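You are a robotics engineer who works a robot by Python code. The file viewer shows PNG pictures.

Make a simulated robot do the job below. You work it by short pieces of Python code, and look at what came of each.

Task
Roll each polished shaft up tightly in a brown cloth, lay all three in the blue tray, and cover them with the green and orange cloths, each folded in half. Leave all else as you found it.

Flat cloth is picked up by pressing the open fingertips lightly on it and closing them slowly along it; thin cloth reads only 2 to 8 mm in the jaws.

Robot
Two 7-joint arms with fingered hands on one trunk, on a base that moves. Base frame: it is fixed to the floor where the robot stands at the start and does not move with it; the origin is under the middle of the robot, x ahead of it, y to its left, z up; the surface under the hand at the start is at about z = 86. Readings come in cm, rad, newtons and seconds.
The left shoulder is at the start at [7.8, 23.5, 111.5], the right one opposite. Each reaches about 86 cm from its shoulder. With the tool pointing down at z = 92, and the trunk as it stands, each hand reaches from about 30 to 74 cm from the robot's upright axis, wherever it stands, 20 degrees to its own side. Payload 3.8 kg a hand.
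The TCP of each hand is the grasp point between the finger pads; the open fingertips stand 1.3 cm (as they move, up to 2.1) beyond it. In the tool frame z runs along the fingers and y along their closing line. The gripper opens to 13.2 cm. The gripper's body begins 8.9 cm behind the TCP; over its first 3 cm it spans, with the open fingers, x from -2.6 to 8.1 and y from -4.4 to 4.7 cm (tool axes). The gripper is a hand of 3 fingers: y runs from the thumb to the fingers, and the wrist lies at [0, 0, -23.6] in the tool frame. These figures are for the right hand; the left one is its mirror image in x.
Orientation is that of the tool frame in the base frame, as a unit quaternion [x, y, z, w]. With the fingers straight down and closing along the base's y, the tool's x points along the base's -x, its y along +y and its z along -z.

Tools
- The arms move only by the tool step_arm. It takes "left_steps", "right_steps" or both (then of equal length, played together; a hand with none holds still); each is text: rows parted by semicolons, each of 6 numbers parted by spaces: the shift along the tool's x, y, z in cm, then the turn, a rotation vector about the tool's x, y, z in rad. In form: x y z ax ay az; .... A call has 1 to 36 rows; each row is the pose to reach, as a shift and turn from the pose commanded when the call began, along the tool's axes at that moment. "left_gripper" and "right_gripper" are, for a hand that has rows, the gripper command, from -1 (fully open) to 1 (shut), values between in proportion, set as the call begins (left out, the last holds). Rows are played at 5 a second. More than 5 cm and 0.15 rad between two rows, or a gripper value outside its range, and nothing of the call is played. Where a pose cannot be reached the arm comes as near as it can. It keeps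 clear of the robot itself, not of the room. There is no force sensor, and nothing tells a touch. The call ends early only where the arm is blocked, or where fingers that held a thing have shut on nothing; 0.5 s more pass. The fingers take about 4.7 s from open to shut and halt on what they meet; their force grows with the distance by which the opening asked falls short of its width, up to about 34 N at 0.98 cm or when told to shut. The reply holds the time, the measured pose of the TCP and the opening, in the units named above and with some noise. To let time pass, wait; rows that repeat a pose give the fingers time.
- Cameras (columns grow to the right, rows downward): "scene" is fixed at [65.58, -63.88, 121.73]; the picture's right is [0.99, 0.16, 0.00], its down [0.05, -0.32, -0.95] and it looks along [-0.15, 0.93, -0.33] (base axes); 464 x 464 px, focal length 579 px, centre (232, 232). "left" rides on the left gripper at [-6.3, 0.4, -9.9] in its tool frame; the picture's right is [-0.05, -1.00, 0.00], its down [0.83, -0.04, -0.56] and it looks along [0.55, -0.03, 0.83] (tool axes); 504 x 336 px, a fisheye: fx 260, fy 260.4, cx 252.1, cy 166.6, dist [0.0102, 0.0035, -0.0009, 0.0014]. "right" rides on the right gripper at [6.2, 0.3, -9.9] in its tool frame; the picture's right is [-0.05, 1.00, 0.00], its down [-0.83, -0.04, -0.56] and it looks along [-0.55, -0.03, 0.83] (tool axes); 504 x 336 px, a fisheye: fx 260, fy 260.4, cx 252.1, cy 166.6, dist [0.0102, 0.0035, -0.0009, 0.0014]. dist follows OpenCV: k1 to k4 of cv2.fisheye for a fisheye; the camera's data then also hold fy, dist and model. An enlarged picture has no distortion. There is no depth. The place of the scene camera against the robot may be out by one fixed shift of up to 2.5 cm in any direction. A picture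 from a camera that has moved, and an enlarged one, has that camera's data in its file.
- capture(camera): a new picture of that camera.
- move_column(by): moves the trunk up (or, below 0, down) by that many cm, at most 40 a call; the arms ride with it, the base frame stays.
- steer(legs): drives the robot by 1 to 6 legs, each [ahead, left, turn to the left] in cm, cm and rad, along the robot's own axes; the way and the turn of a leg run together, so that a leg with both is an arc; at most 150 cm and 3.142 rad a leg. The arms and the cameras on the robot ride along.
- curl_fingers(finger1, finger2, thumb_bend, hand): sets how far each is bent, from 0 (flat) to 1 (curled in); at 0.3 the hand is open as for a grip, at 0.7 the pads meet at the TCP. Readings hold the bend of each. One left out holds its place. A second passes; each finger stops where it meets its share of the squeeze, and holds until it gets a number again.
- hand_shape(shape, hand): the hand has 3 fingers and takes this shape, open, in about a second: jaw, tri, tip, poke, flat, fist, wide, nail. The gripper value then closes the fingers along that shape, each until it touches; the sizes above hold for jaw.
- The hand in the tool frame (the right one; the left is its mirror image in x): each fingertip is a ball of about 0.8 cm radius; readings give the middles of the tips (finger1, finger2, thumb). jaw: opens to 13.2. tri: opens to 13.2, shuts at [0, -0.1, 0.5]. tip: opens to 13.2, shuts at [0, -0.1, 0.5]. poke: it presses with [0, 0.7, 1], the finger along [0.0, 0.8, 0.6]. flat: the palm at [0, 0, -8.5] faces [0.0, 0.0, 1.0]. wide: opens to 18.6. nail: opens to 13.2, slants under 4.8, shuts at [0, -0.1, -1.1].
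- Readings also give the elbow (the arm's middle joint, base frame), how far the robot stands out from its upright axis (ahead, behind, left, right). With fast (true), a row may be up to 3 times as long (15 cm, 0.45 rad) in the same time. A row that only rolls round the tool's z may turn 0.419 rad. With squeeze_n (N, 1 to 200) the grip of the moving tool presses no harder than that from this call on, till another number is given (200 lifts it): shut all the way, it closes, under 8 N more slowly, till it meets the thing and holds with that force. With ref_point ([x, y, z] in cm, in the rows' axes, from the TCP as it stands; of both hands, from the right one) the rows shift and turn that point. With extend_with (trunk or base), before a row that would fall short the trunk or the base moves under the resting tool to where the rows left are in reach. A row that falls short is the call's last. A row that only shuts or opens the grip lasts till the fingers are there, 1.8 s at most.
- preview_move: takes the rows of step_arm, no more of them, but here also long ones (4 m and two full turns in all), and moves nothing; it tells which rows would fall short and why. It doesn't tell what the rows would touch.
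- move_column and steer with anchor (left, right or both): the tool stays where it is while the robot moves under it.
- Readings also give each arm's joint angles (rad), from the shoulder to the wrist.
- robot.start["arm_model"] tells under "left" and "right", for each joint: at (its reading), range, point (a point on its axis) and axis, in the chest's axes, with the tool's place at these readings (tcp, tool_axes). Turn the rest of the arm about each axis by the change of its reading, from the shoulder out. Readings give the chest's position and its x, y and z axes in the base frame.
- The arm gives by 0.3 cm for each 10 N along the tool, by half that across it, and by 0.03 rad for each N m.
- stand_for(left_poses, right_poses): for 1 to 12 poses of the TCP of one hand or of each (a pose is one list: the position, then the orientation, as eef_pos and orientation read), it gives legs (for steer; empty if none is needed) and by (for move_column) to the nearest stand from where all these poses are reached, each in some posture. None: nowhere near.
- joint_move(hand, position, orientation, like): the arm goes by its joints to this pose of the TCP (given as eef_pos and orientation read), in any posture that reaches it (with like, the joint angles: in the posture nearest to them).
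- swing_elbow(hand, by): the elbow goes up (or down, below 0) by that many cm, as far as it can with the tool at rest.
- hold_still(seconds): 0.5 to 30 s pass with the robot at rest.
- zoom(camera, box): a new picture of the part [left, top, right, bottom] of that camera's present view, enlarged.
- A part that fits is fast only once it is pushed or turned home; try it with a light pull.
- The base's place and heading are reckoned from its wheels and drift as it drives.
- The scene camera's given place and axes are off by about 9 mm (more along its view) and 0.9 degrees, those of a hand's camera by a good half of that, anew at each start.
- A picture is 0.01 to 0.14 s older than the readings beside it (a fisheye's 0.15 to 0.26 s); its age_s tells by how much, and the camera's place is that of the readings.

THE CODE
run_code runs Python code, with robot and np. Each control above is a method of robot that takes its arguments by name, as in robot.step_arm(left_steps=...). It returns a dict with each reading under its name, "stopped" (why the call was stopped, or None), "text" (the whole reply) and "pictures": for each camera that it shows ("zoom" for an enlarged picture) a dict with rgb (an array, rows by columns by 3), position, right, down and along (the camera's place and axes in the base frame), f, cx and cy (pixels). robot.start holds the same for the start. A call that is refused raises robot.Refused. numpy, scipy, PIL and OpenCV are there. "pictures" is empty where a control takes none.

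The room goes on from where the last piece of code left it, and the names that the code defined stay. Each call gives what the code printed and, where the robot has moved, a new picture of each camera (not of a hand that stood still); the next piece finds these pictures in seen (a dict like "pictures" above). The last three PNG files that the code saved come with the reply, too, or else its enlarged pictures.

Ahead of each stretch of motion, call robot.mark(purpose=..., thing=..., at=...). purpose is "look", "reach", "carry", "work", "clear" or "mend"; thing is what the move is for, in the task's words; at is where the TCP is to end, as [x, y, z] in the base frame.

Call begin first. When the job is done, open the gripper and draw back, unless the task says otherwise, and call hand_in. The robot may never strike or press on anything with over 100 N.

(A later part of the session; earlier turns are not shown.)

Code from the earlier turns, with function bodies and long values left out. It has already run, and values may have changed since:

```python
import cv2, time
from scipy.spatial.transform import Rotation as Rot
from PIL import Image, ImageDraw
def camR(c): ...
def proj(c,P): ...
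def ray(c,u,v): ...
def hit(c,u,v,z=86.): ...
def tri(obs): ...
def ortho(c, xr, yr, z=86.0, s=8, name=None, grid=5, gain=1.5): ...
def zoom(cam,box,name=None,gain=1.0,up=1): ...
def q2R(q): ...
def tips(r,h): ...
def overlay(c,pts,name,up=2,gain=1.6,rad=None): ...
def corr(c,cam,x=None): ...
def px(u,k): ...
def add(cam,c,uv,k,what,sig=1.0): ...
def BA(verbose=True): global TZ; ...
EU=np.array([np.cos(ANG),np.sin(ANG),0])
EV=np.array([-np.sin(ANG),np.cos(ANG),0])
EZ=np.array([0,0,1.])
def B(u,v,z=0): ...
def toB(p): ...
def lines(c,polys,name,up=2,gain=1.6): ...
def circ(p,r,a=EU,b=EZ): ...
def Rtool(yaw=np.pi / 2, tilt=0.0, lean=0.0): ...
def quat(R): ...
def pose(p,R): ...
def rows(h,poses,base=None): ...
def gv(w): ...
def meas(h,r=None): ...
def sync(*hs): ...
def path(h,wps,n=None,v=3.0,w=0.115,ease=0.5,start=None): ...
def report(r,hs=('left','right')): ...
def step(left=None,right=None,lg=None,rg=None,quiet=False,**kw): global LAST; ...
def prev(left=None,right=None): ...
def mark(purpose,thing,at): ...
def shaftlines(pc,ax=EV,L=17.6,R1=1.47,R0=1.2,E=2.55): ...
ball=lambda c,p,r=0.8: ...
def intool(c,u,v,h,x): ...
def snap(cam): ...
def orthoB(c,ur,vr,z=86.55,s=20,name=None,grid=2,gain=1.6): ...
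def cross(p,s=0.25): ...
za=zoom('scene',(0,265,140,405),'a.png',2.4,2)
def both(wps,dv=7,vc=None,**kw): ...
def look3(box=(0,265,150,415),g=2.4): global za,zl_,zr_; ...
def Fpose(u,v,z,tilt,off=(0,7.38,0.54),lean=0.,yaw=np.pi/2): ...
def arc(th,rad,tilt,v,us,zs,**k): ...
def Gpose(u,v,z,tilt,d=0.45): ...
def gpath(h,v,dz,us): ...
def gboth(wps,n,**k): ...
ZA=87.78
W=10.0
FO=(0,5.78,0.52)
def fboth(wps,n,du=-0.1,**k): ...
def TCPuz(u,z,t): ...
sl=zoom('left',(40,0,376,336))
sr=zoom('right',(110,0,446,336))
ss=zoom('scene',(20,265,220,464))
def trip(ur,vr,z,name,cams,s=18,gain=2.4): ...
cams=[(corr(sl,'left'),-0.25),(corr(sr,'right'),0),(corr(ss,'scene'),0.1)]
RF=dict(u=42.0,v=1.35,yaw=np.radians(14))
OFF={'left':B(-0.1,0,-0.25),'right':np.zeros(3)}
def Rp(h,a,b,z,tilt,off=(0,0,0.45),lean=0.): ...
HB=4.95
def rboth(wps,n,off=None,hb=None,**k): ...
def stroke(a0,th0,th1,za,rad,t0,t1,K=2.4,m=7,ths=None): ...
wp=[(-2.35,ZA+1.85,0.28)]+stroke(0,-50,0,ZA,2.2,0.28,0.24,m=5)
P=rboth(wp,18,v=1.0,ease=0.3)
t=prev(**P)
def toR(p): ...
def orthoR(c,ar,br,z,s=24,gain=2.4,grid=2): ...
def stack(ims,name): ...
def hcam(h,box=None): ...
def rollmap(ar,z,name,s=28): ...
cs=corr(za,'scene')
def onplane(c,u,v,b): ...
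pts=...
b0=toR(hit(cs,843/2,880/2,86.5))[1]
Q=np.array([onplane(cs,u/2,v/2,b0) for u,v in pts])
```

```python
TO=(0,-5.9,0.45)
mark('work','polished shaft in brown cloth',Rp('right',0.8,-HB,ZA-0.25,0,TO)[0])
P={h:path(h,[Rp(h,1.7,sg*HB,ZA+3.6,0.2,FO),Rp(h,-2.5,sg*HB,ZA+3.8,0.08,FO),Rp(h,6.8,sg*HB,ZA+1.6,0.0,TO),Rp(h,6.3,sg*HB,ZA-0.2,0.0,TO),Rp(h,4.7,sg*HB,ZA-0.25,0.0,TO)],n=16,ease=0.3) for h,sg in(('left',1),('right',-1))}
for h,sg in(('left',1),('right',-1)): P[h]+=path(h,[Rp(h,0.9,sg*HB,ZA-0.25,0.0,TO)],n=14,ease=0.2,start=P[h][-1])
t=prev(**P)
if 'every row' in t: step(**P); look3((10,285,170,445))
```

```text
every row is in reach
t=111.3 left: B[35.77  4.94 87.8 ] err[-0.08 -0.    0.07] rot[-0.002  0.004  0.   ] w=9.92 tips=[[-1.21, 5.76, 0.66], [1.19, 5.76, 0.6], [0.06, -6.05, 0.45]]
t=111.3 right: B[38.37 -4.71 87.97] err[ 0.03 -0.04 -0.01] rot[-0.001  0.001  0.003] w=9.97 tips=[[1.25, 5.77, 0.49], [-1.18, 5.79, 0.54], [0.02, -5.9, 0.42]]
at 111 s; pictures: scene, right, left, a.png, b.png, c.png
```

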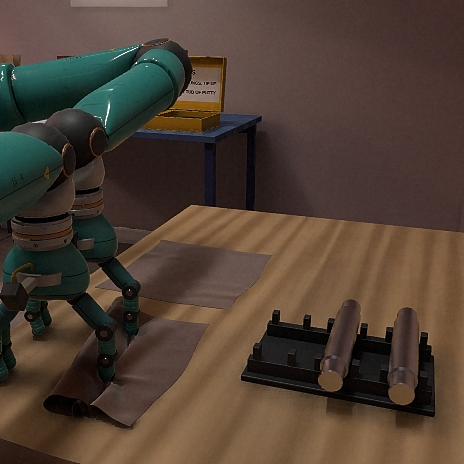

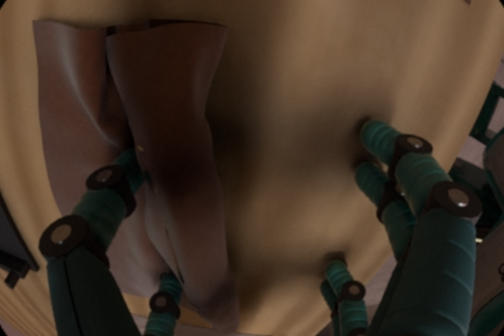

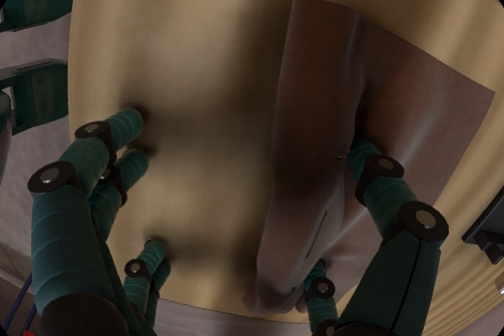

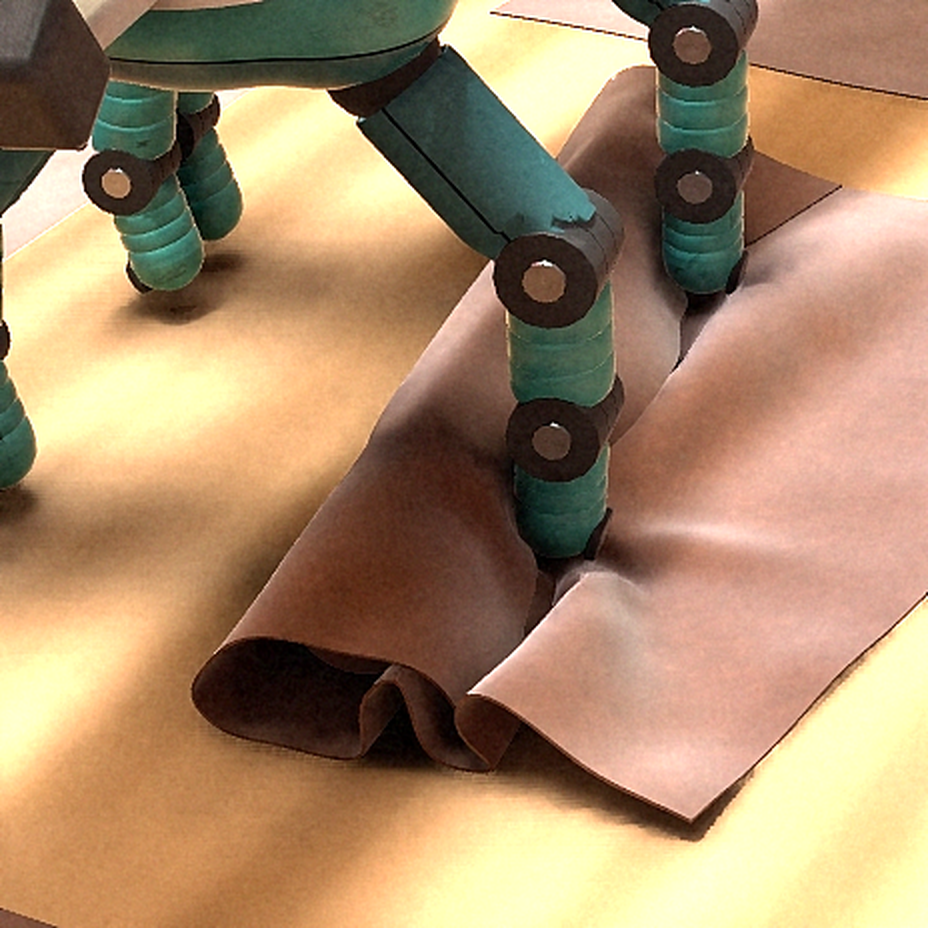

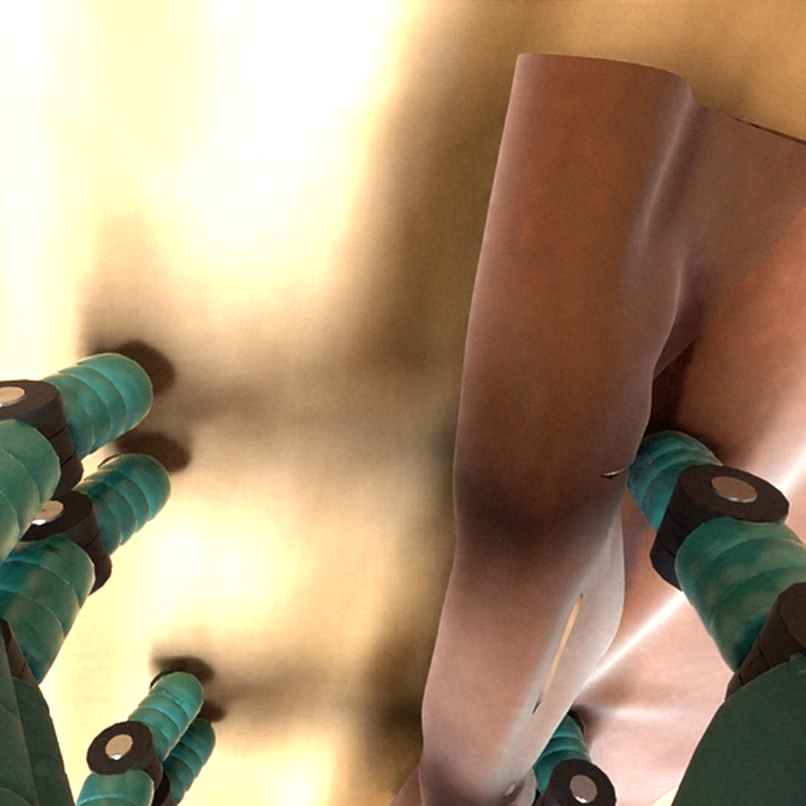

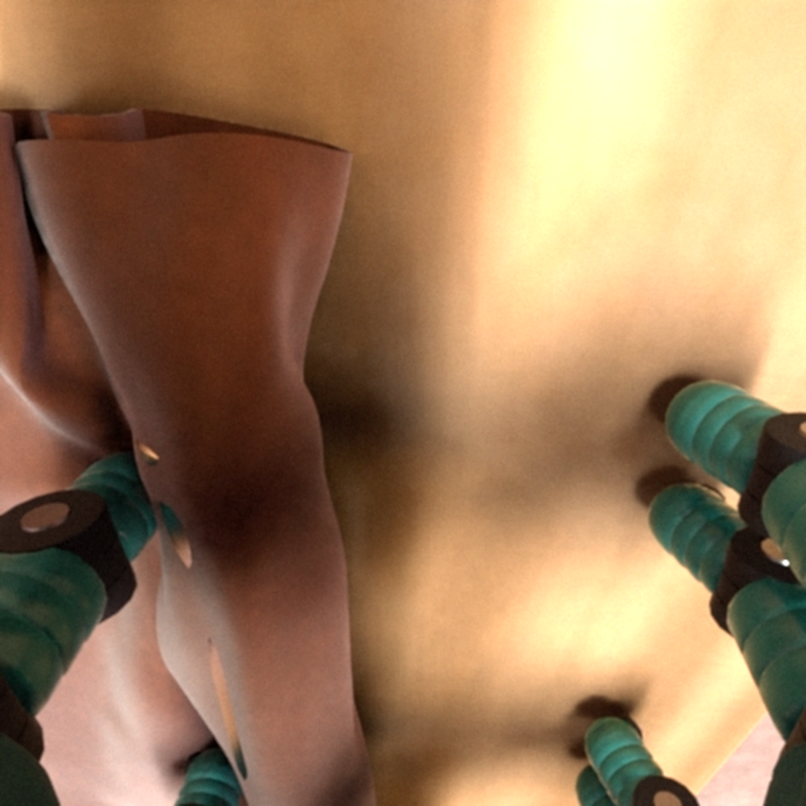

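```python
stack([orthoR(hcam('left',(168,0,504,336)),(-6,10),(-15,15),ZA,s=28),orthoR(hcam('right',(0,0,336,336)),(-6,10),(-15,15),ZA,s=28)],'a.png')
zb=zoom('scene',(40,362,135,457),'b.png',3.2,2); cs=corr(zb,'scene')
zoom('scene',(85,300,175,390),'c.png',2.8,2);
```

```text
at 111 s; pictures: a.png, b.png, c.png
```

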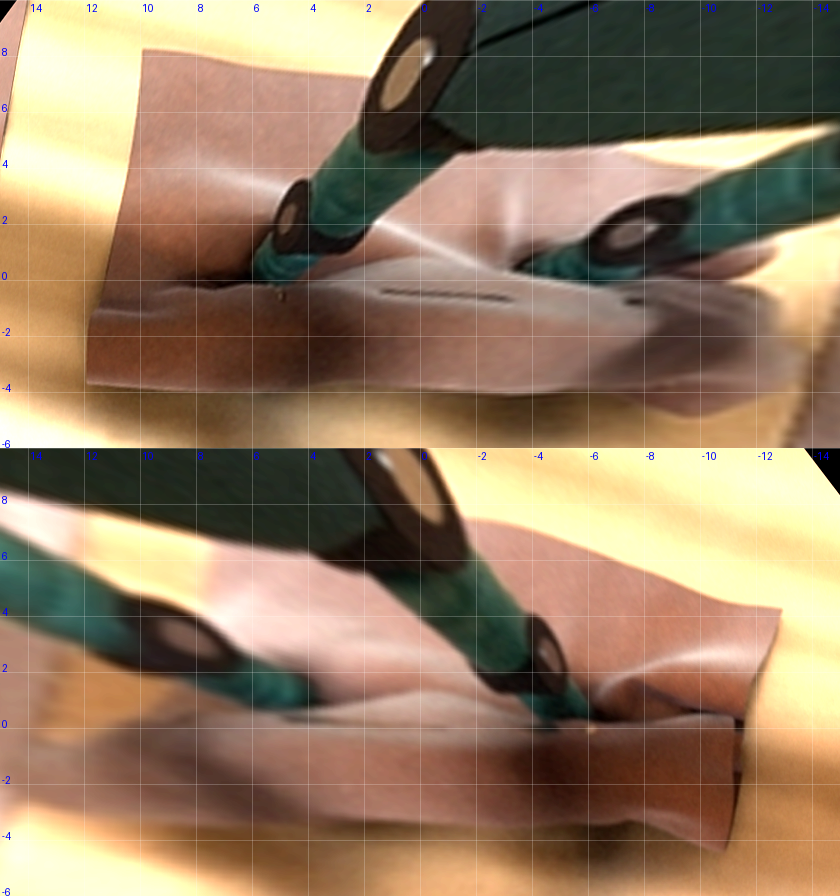

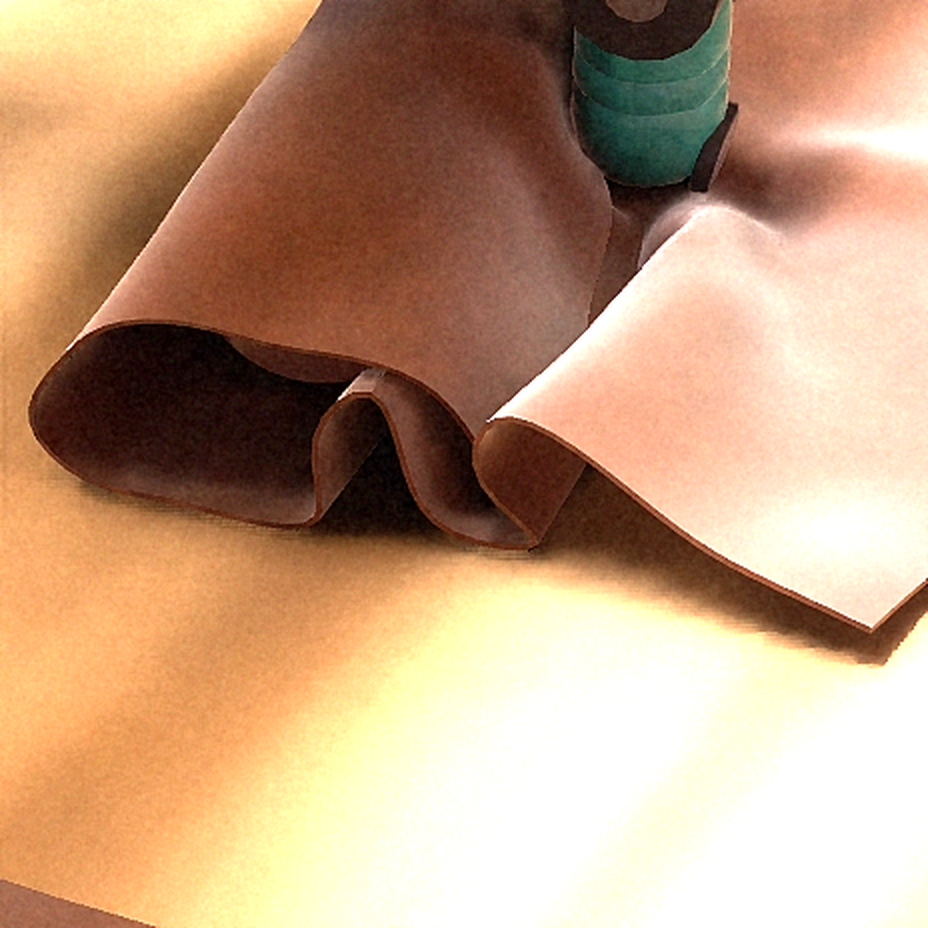

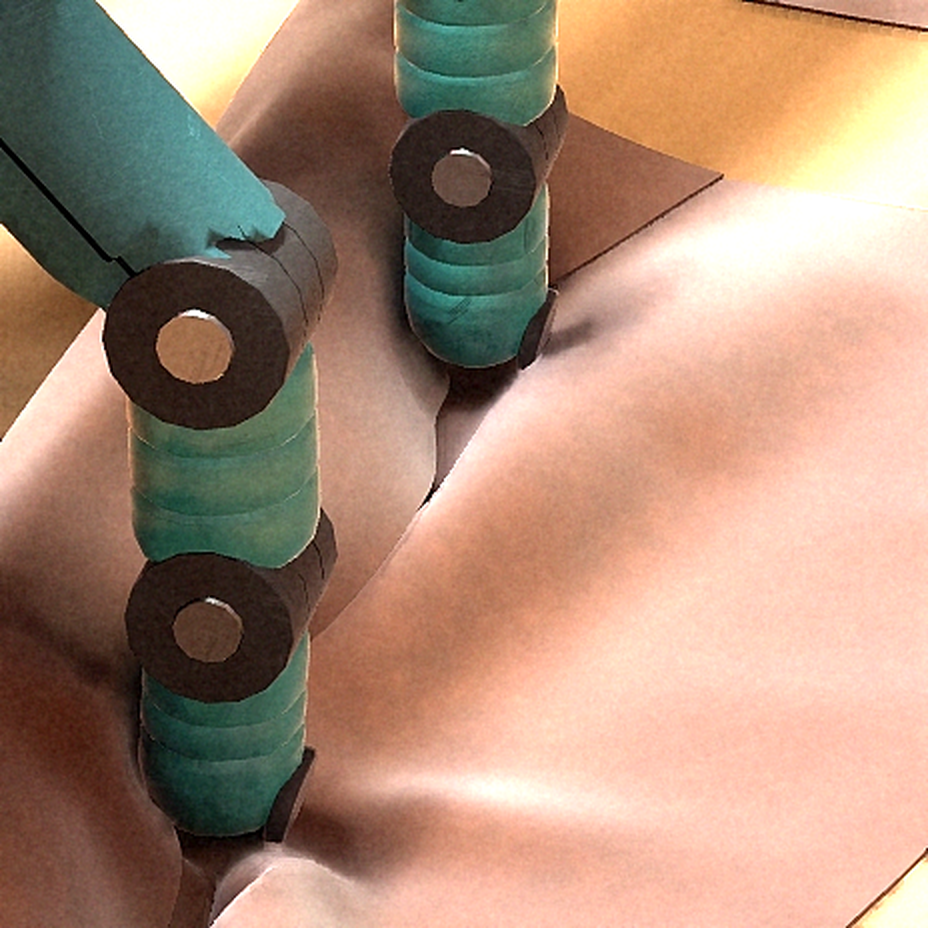

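```python
mark('mend','brown cloth',Rp('right',4.5,-HB,ZA-0.3,0,TO)[0])
step(left=path('left',[Rp('left',2.4,HB,ZA-0.3,0.0,TO)],n=7),right=path('right',[Rp('right',3.2,-HB,ZA-0.3,0.0,TO)],n=7))
stack([orthoR(hcam('left',(168,0,504,336)),(-6,10),(-15,15),ZA,s=28),orthoR(hcam('right',(0,0,336,336)),(-6,10),(-15,15),ZA,s=28)],'a.png')
zb=zoom('scene',(40,300,190,450),'b.png',3.0,2)
```

```text
t=113.1 left: B[37.23  5.25 87.76] err[-0.07 -0.05  0.08] rot[-0.002  0.004  0.   ] w=9.92 tips=[[-1.21, 5.76, 0.66], [1.19, 5.76, 0.6], [0.06, -6.05, 0.45]]
t=113.1 right: B[40.58 -4.15 87.91] err[ 0.   -0.04 -0.02] rot[-0.003  0.003  0.003] w=9.96 tips=[[1.25, 5.77, 0.49], [-1.18, 5.79, 0.54], [0.02, -5.9, 0.42]]
at 113 s; pictures: scene, right, left, a.png, b.png
```

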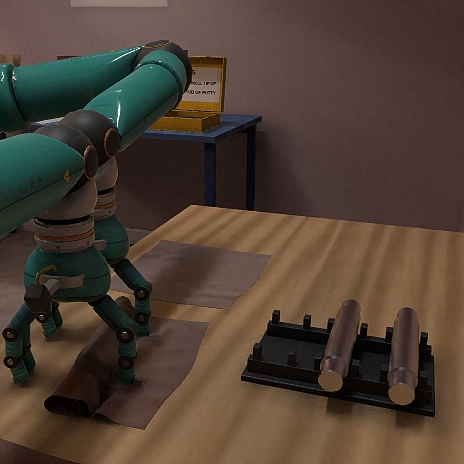

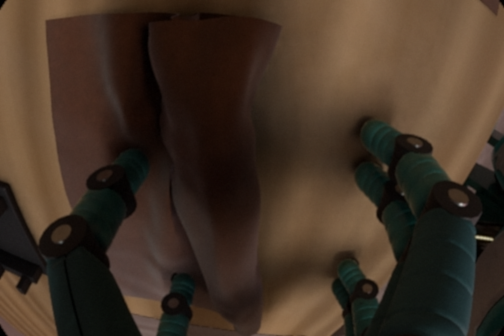

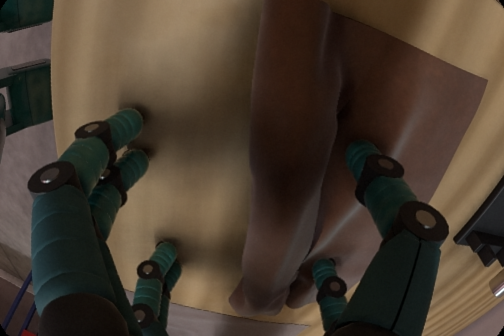

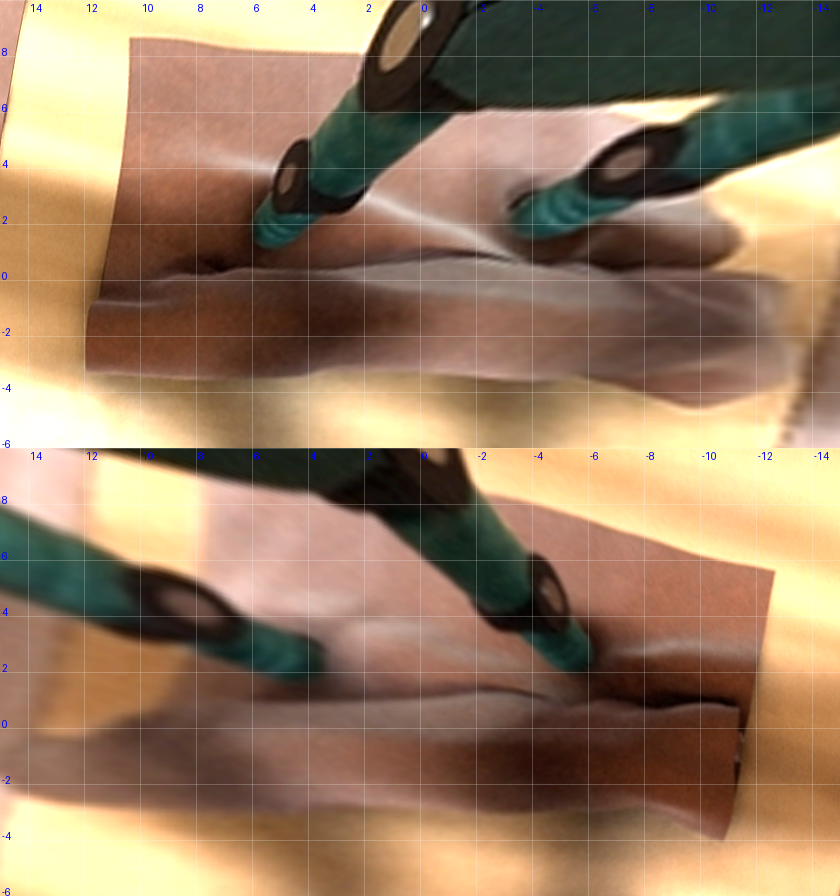

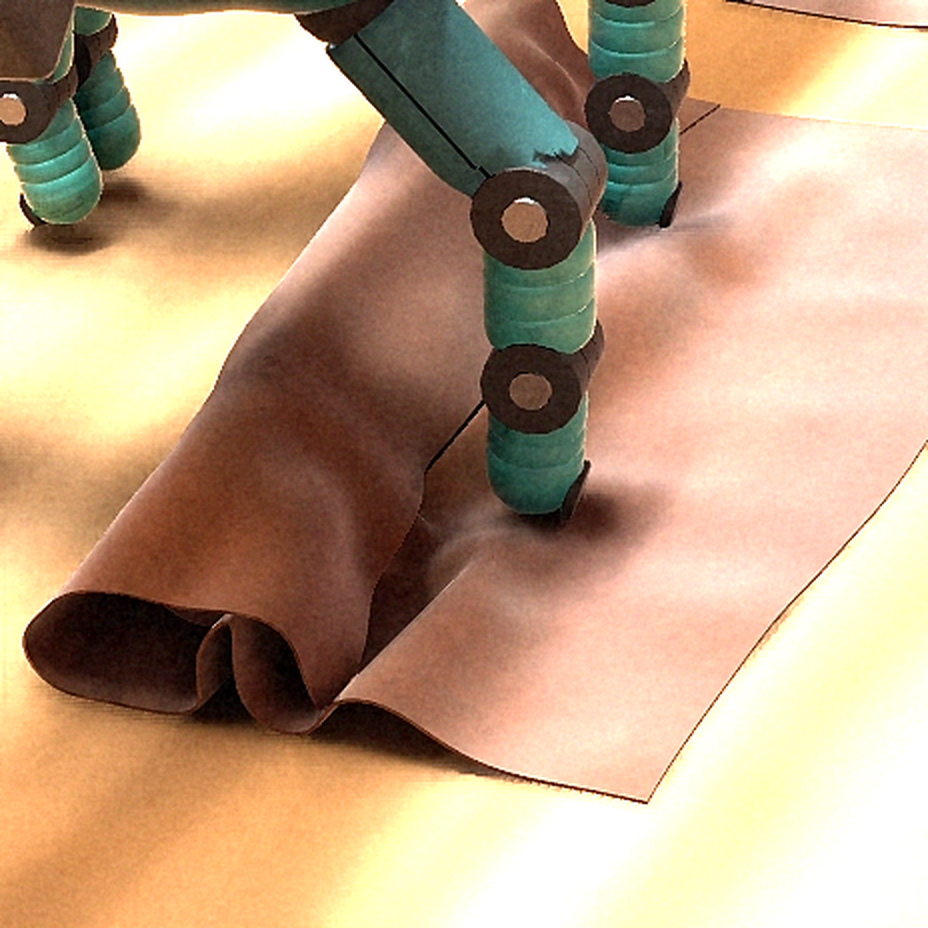

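```python
wp=[Rp('right',3.6,-6.5,ZA+0.6,-0.04,TO),Rp('right',3.6,-8.6,ZA+0.3,-0.06,TO),Rp('right',3.7,-8.8,ZA-0.72,-0.06,TO)]
step(right=path('right',wp,n=8))
step(right=path('right',[Rp('right',6.0,-8.8,ZA-0.72,-0.06,TO)],n=8))
stack([orthoR(hcam('left',(168,0,504,336)),(-6,12),(-15,15),86.4,s=26),orthoR(hcam('right',(0,0,336,336)),(-6,12),(-15,15),86.4,s=26)],'a.png')
zb=zoom('scene',(40,300,190,450),'b.png',3.0,2)
```

```text
t=115.1 right: B[42.06 -7.65 88.06] err[0.03 0.06 0.2 ] rot[-0.003 -0.009  0.002] w=9.96 tips=[[1.25, 5.77, 0.49], [-1.18, 5.79, 0.54], [0.02, -5.9, 0.42]]
t=116.9 right: B[44.3  -7.13 88.08] err[0.04 0.02 0.22] rot[-0.001 -0.011  0.003] w=10.01 tips=[[1.25, 5.77, 0.49], [-1.18, 5.79, 0.54], [0.0, -5.93, 0.56]]
at 117 s; pictures: scene, right, a.png, b.png
```

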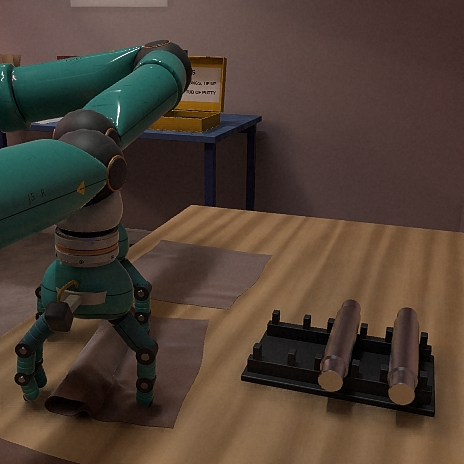

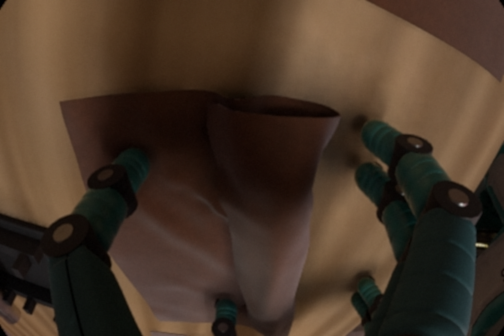

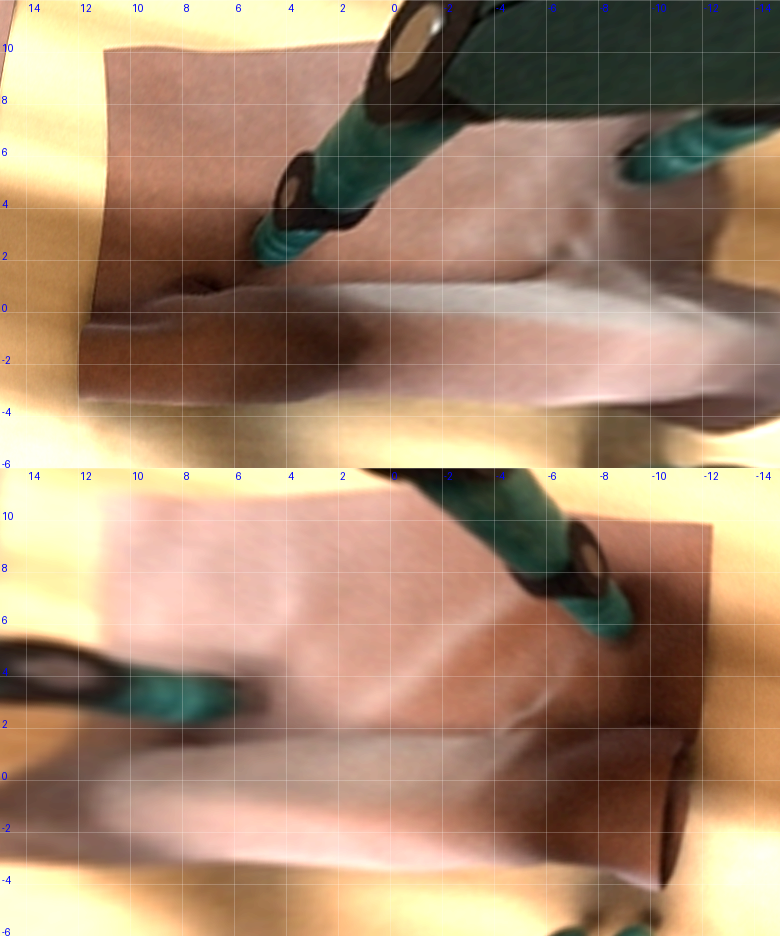

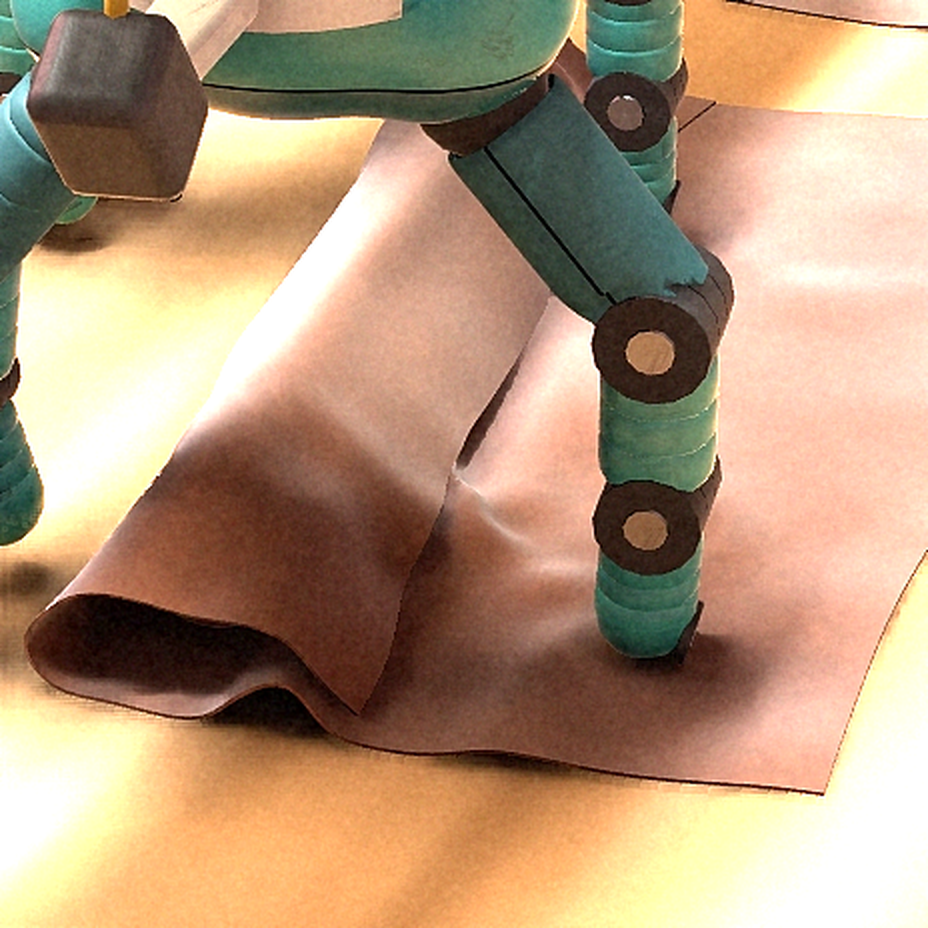

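```python
CO=(0,0,-0.05)
A0=-1.15
mark('work','polished shaft in brown cloth',Rp('right',A0,-HB,ZA,0,CO)[0])
P={'left':path('left',[Rp('left',2.4,HB,ZA+2.0,0,TO),Rp('left',-2.4,HB,ZA+4.2,0,CO),Rp('left',A0,HB,ZA+3.8,0,CO)],n=14),
   'right':path('right',[Rp('right',6.0,-8.8,ZA+1.8,-0.04,TO),Rp('right',-0.4,-7,ZA+4.2,0,CO),Rp('right',A0,-HB,ZA+3.8,0,CO)],n=14)}
for h,sg in(('left',1),('right',-1)): P[h]+=path(h,[Rp(h,A0,sg*HB,ZA+0.05,0,CO)],n=7,start=P[h][-1])
t=prev(**P)
if 'every row' in t:
    step(left=[p for p in P['left'][:3]],right=[p for p in P['right'][:3]],quiet=True) if False else None
    step(**P,lg=gv(3.4),rg=gv(3.4))
    look3((20,285,180,445))
```

```text
every row is in reach
t=121.6 left: B[39.48  5.94 87.55] err[-0.11  0.06  0.02] rot[-0.002  0.004  0.   ] w=3.43 tips=[[-1.2, 2.46, 0.5], [1.16, 2.52, 0.51], [-0.01, -2.62, 0.42]]
t=121.6 right: B[42.09 -3.72 87.82] err[0.01 0.02 0.04] rot[0.001 0.001 0.   ] w=3.46 tips=[[1.21, 2.49, 0.49], [-1.22, 2.47, 0.52], [0.02, -2.6, 0.38]]
at 122 s; pictures: scene, right, left, a.png, b.png, c.png
```

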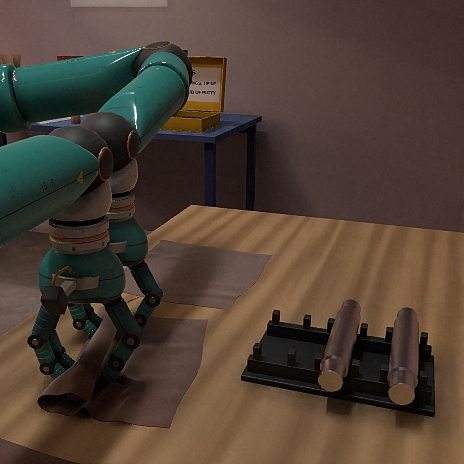

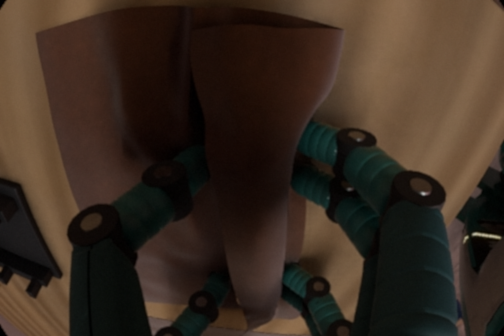

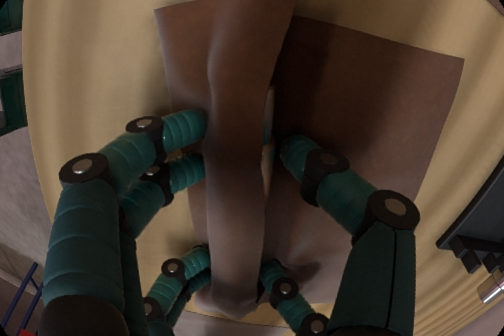

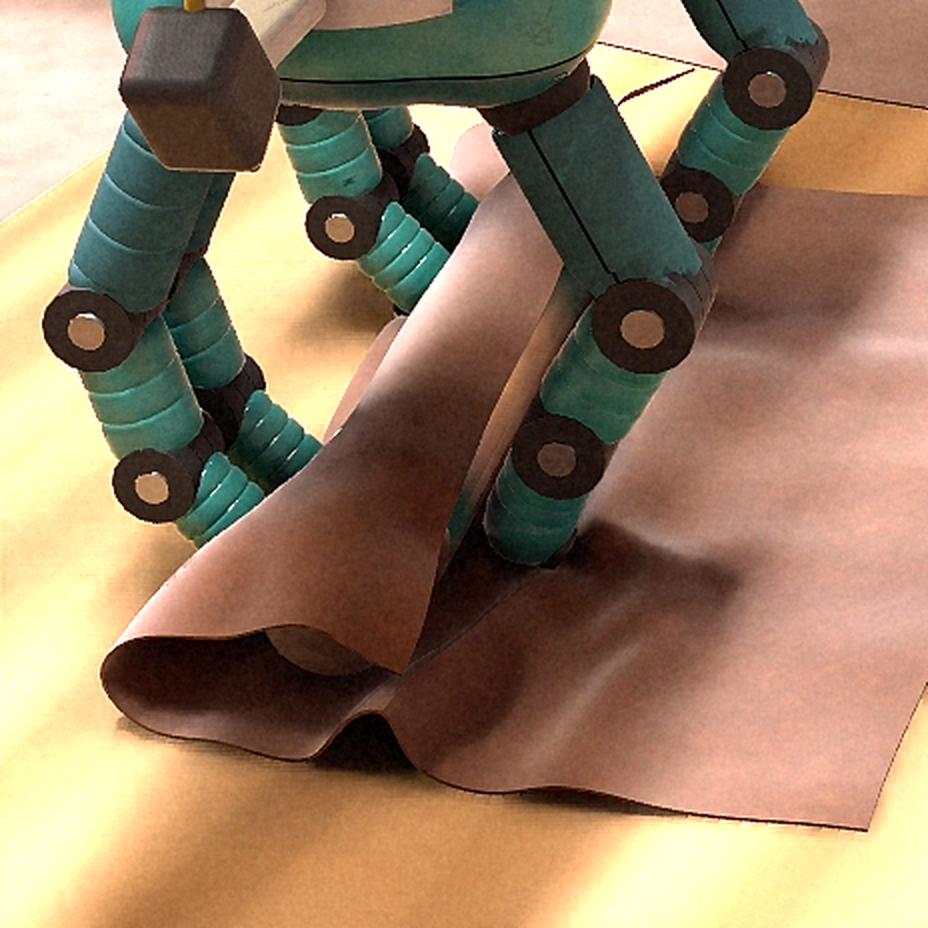

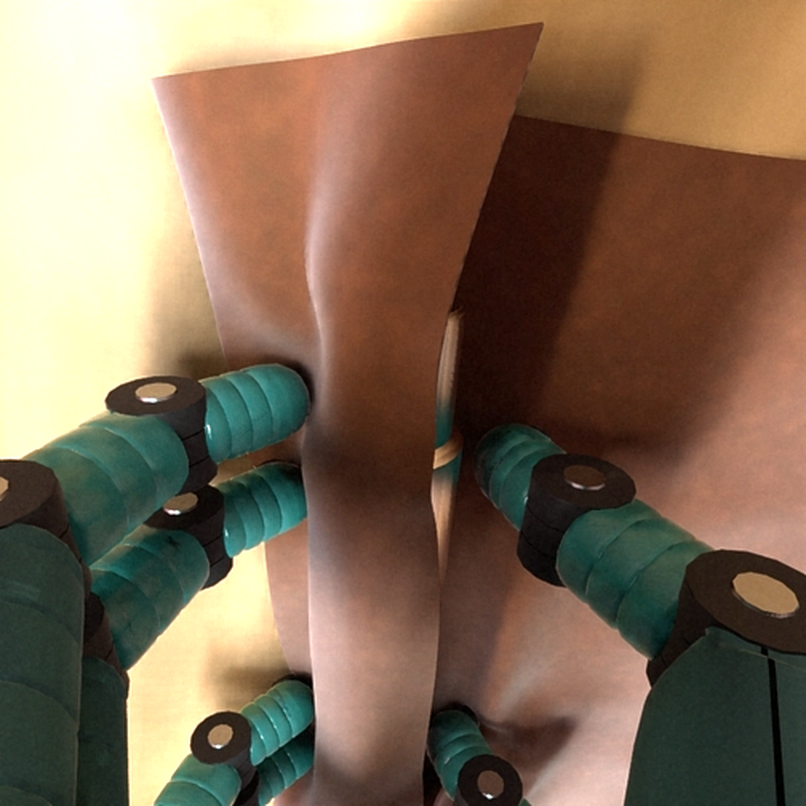

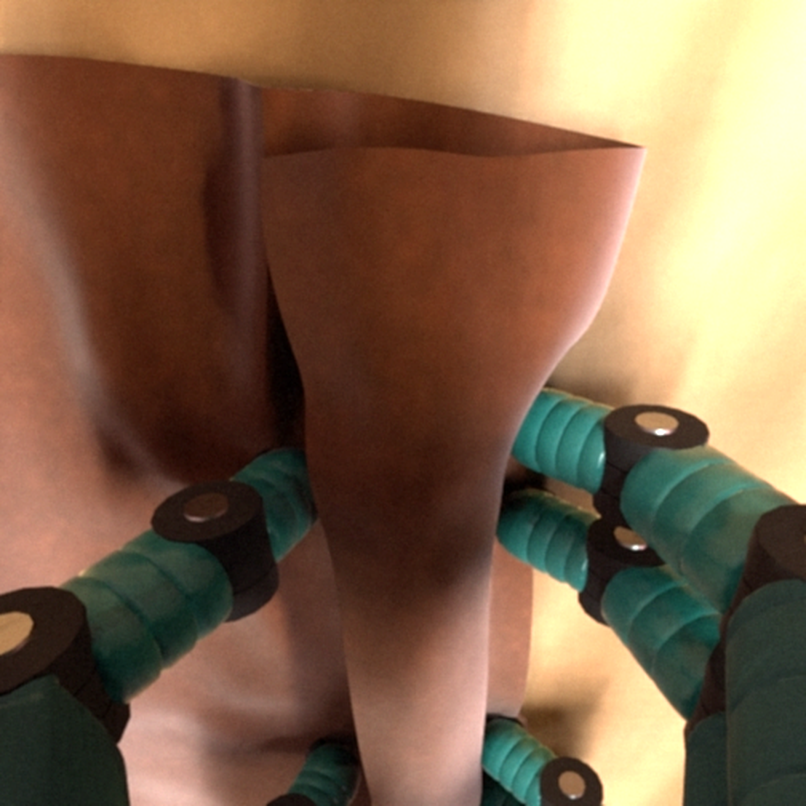

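```python
mark('mend','brown cloth',Rp('right',-1.3,-HB,ZA+2.2,0.2,FO)[0])
step(**rboth([(A0,ZA+0.65,0)],3,off=CO),quiet=True)
A0=-1.33
step(**rboth([(A0-2.55,ZA+0.2,0.15)],14,ease=0.0),lg=gv(W),rg=gv(W))
step(**rboth(stroke(A0,-85,-20,ZA,2.3,0.15,0.2,K=0.55,m=6),14,v=1.0,ease=0.3))
look3((20,285,180,445))
```

```text
t=126.1 left: B[42.36  6.56 89.14] err[-0.05 -0.02  0.03] rot[0.004 0.004 0.001] w=9.59 tips=[[-1.14, 5.79, 0.54], [1.16, 5.82, 0.49], [-0.03, -5.82, 0.41]]
t=126.1 right: B[44.97 -2.99 89.33] err[ 0.07  0.03 -0.03] rot[0.002 0.006 0.001] w=9.68 tips=[[1.21, 5.76, 0.62], [-1.26, 5.8, 0.5], [0.02, -5.91, 0.42]]
t=129.4 left: B[44.55  7.14 91.35] err[-0.1   0.01  0.  ] rot[ 0.001  0.002 -0.003] w=9.6 tips=[[-1.14, 5.79, 0.54], [1.16, 5.82, 0.49], [-0.03, -5.82, 0.41]]
t=129.4 right: B[47.14 -2.43 91.57] err[-0.01  0.04 -0.03] rot[-0.003  0.004  0.002] w=9.88 tips=[[1.23, 5.93, 0.5], [-1.26, 5.8, 0.5], [0.02, -5.91, 0.42]]
at 129 s; pictures: scene, right, left, a.png, b.png, c.png
```

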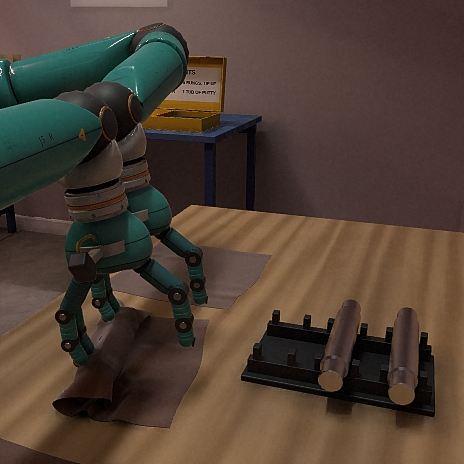

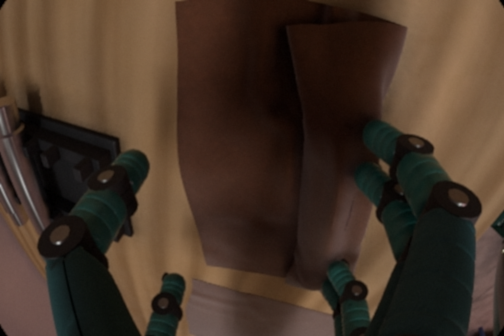

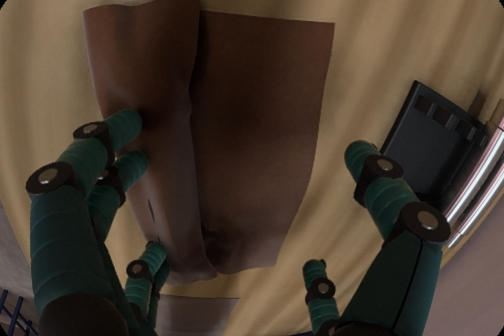

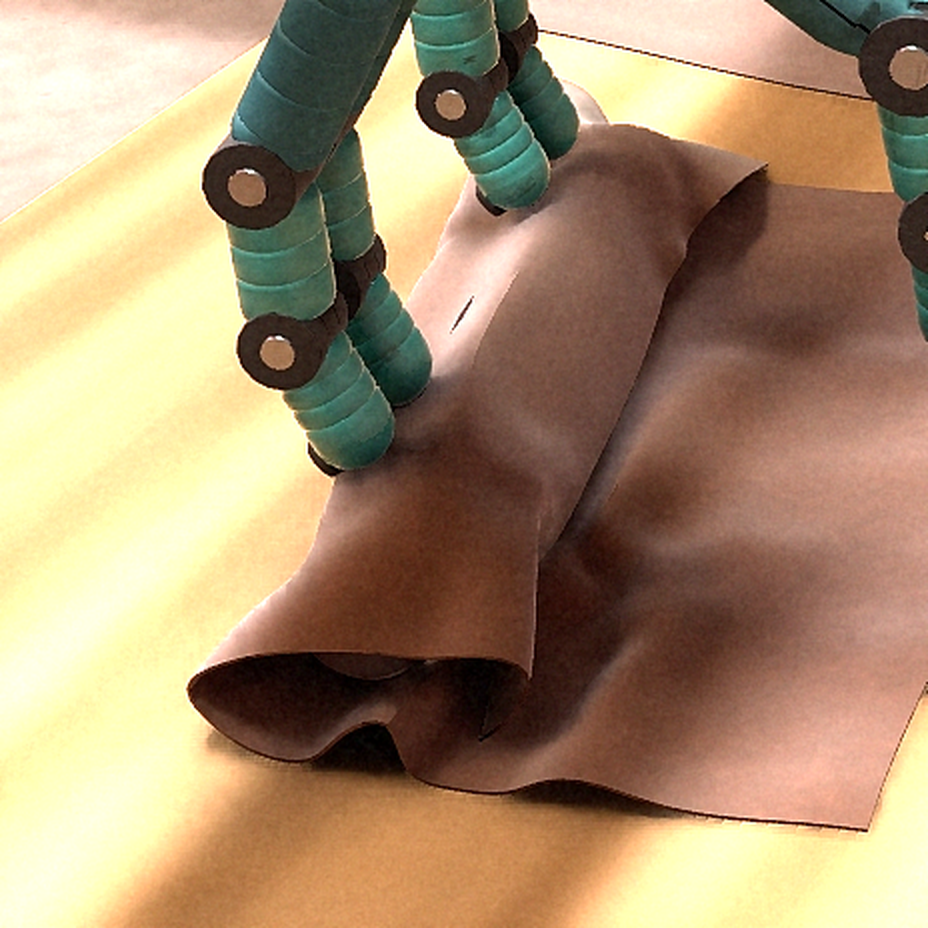

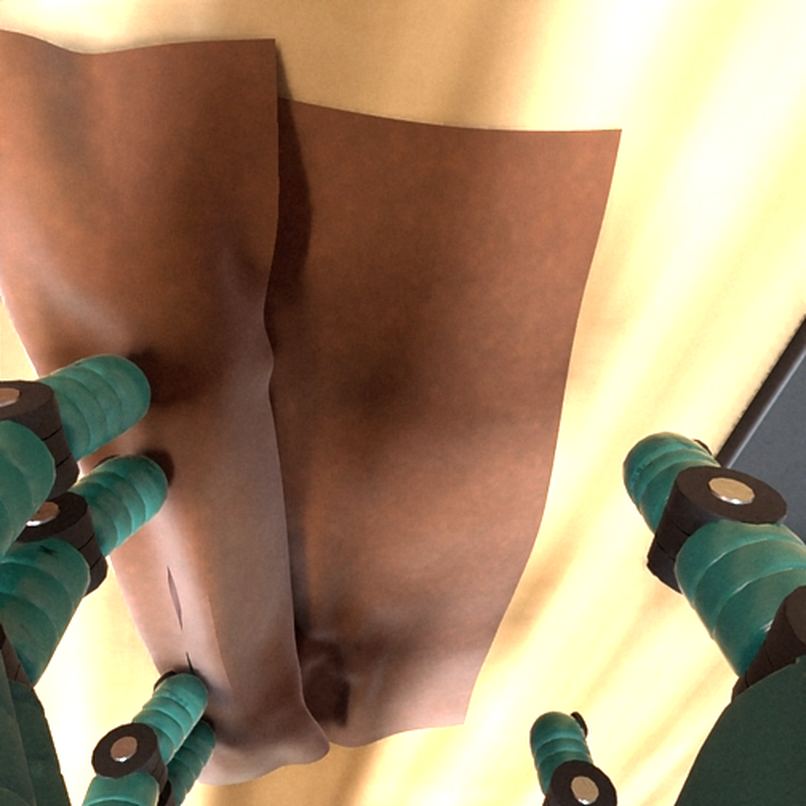

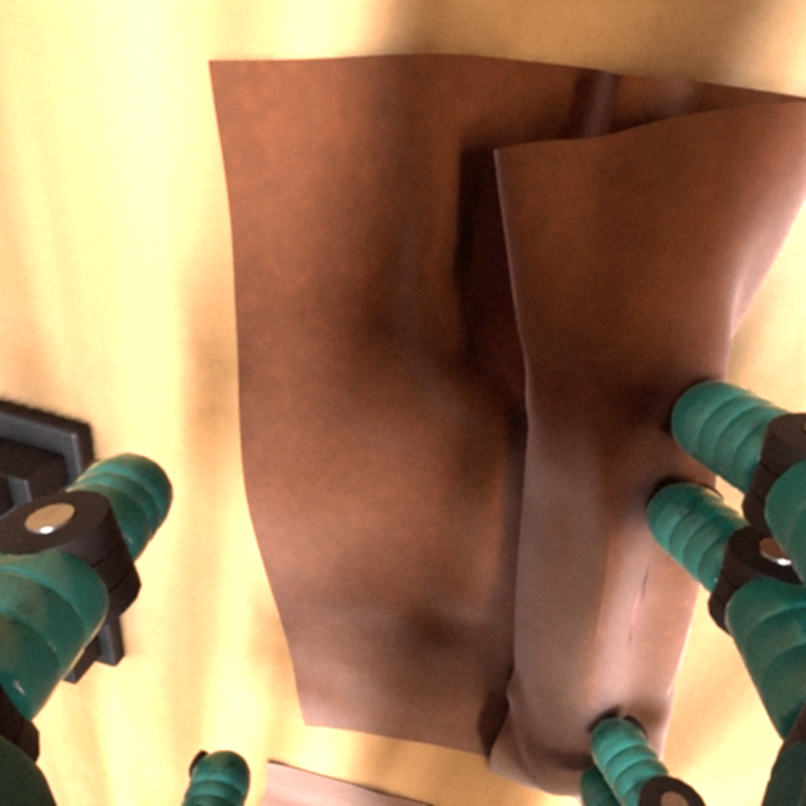

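```python
rollmap((-5,12),ZA,'a0.png',s=22)
A1=A0+0.55*np.radians(65)
mark('work','polished shaft in brown cloth',Rp('right',A1+3.6,-HB,ZA+2,0.15,FO)[0])
step(**rboth(stroke(A1,-20,32,ZA+0.03,2.22,0.2,0.12,K=2.45,m=5)[1:],12,v=1.0,ease=0.3))
rollmap((-5,12),ZA,'a.png',s=22)
stack([Image.open('a0.png').crop((0,374,660,748)),Image.open('a.png')],'a.png')
za=zoom('scene',(40,290,195,445),'b.png',2.8,2)
```

```text
t=132.4 left: B[48.8   8.12 90.74] err[-0.09 -0.07 -0.01] rot[-0.003 -0.001 -0.001] w=9.59 tips=[[-1.14, 5.79, 0.54], [1.16, 5.82, 0.49], [-0.03, -5.82, 0.41]]
t=132.4 right: B[51.4  -1.42 90.98] err[ 0.02 -0.01 -0.02] rot[-0.005  0.004  0.003] w=9.89 tips=[[1.17, 5.72, 0.57], [-1.18, 5.69, 0.52], [0.02, -5.91, 0.42]]
at 132 s; pictures: scene, right, left, a0.png, a.png, b.png
```

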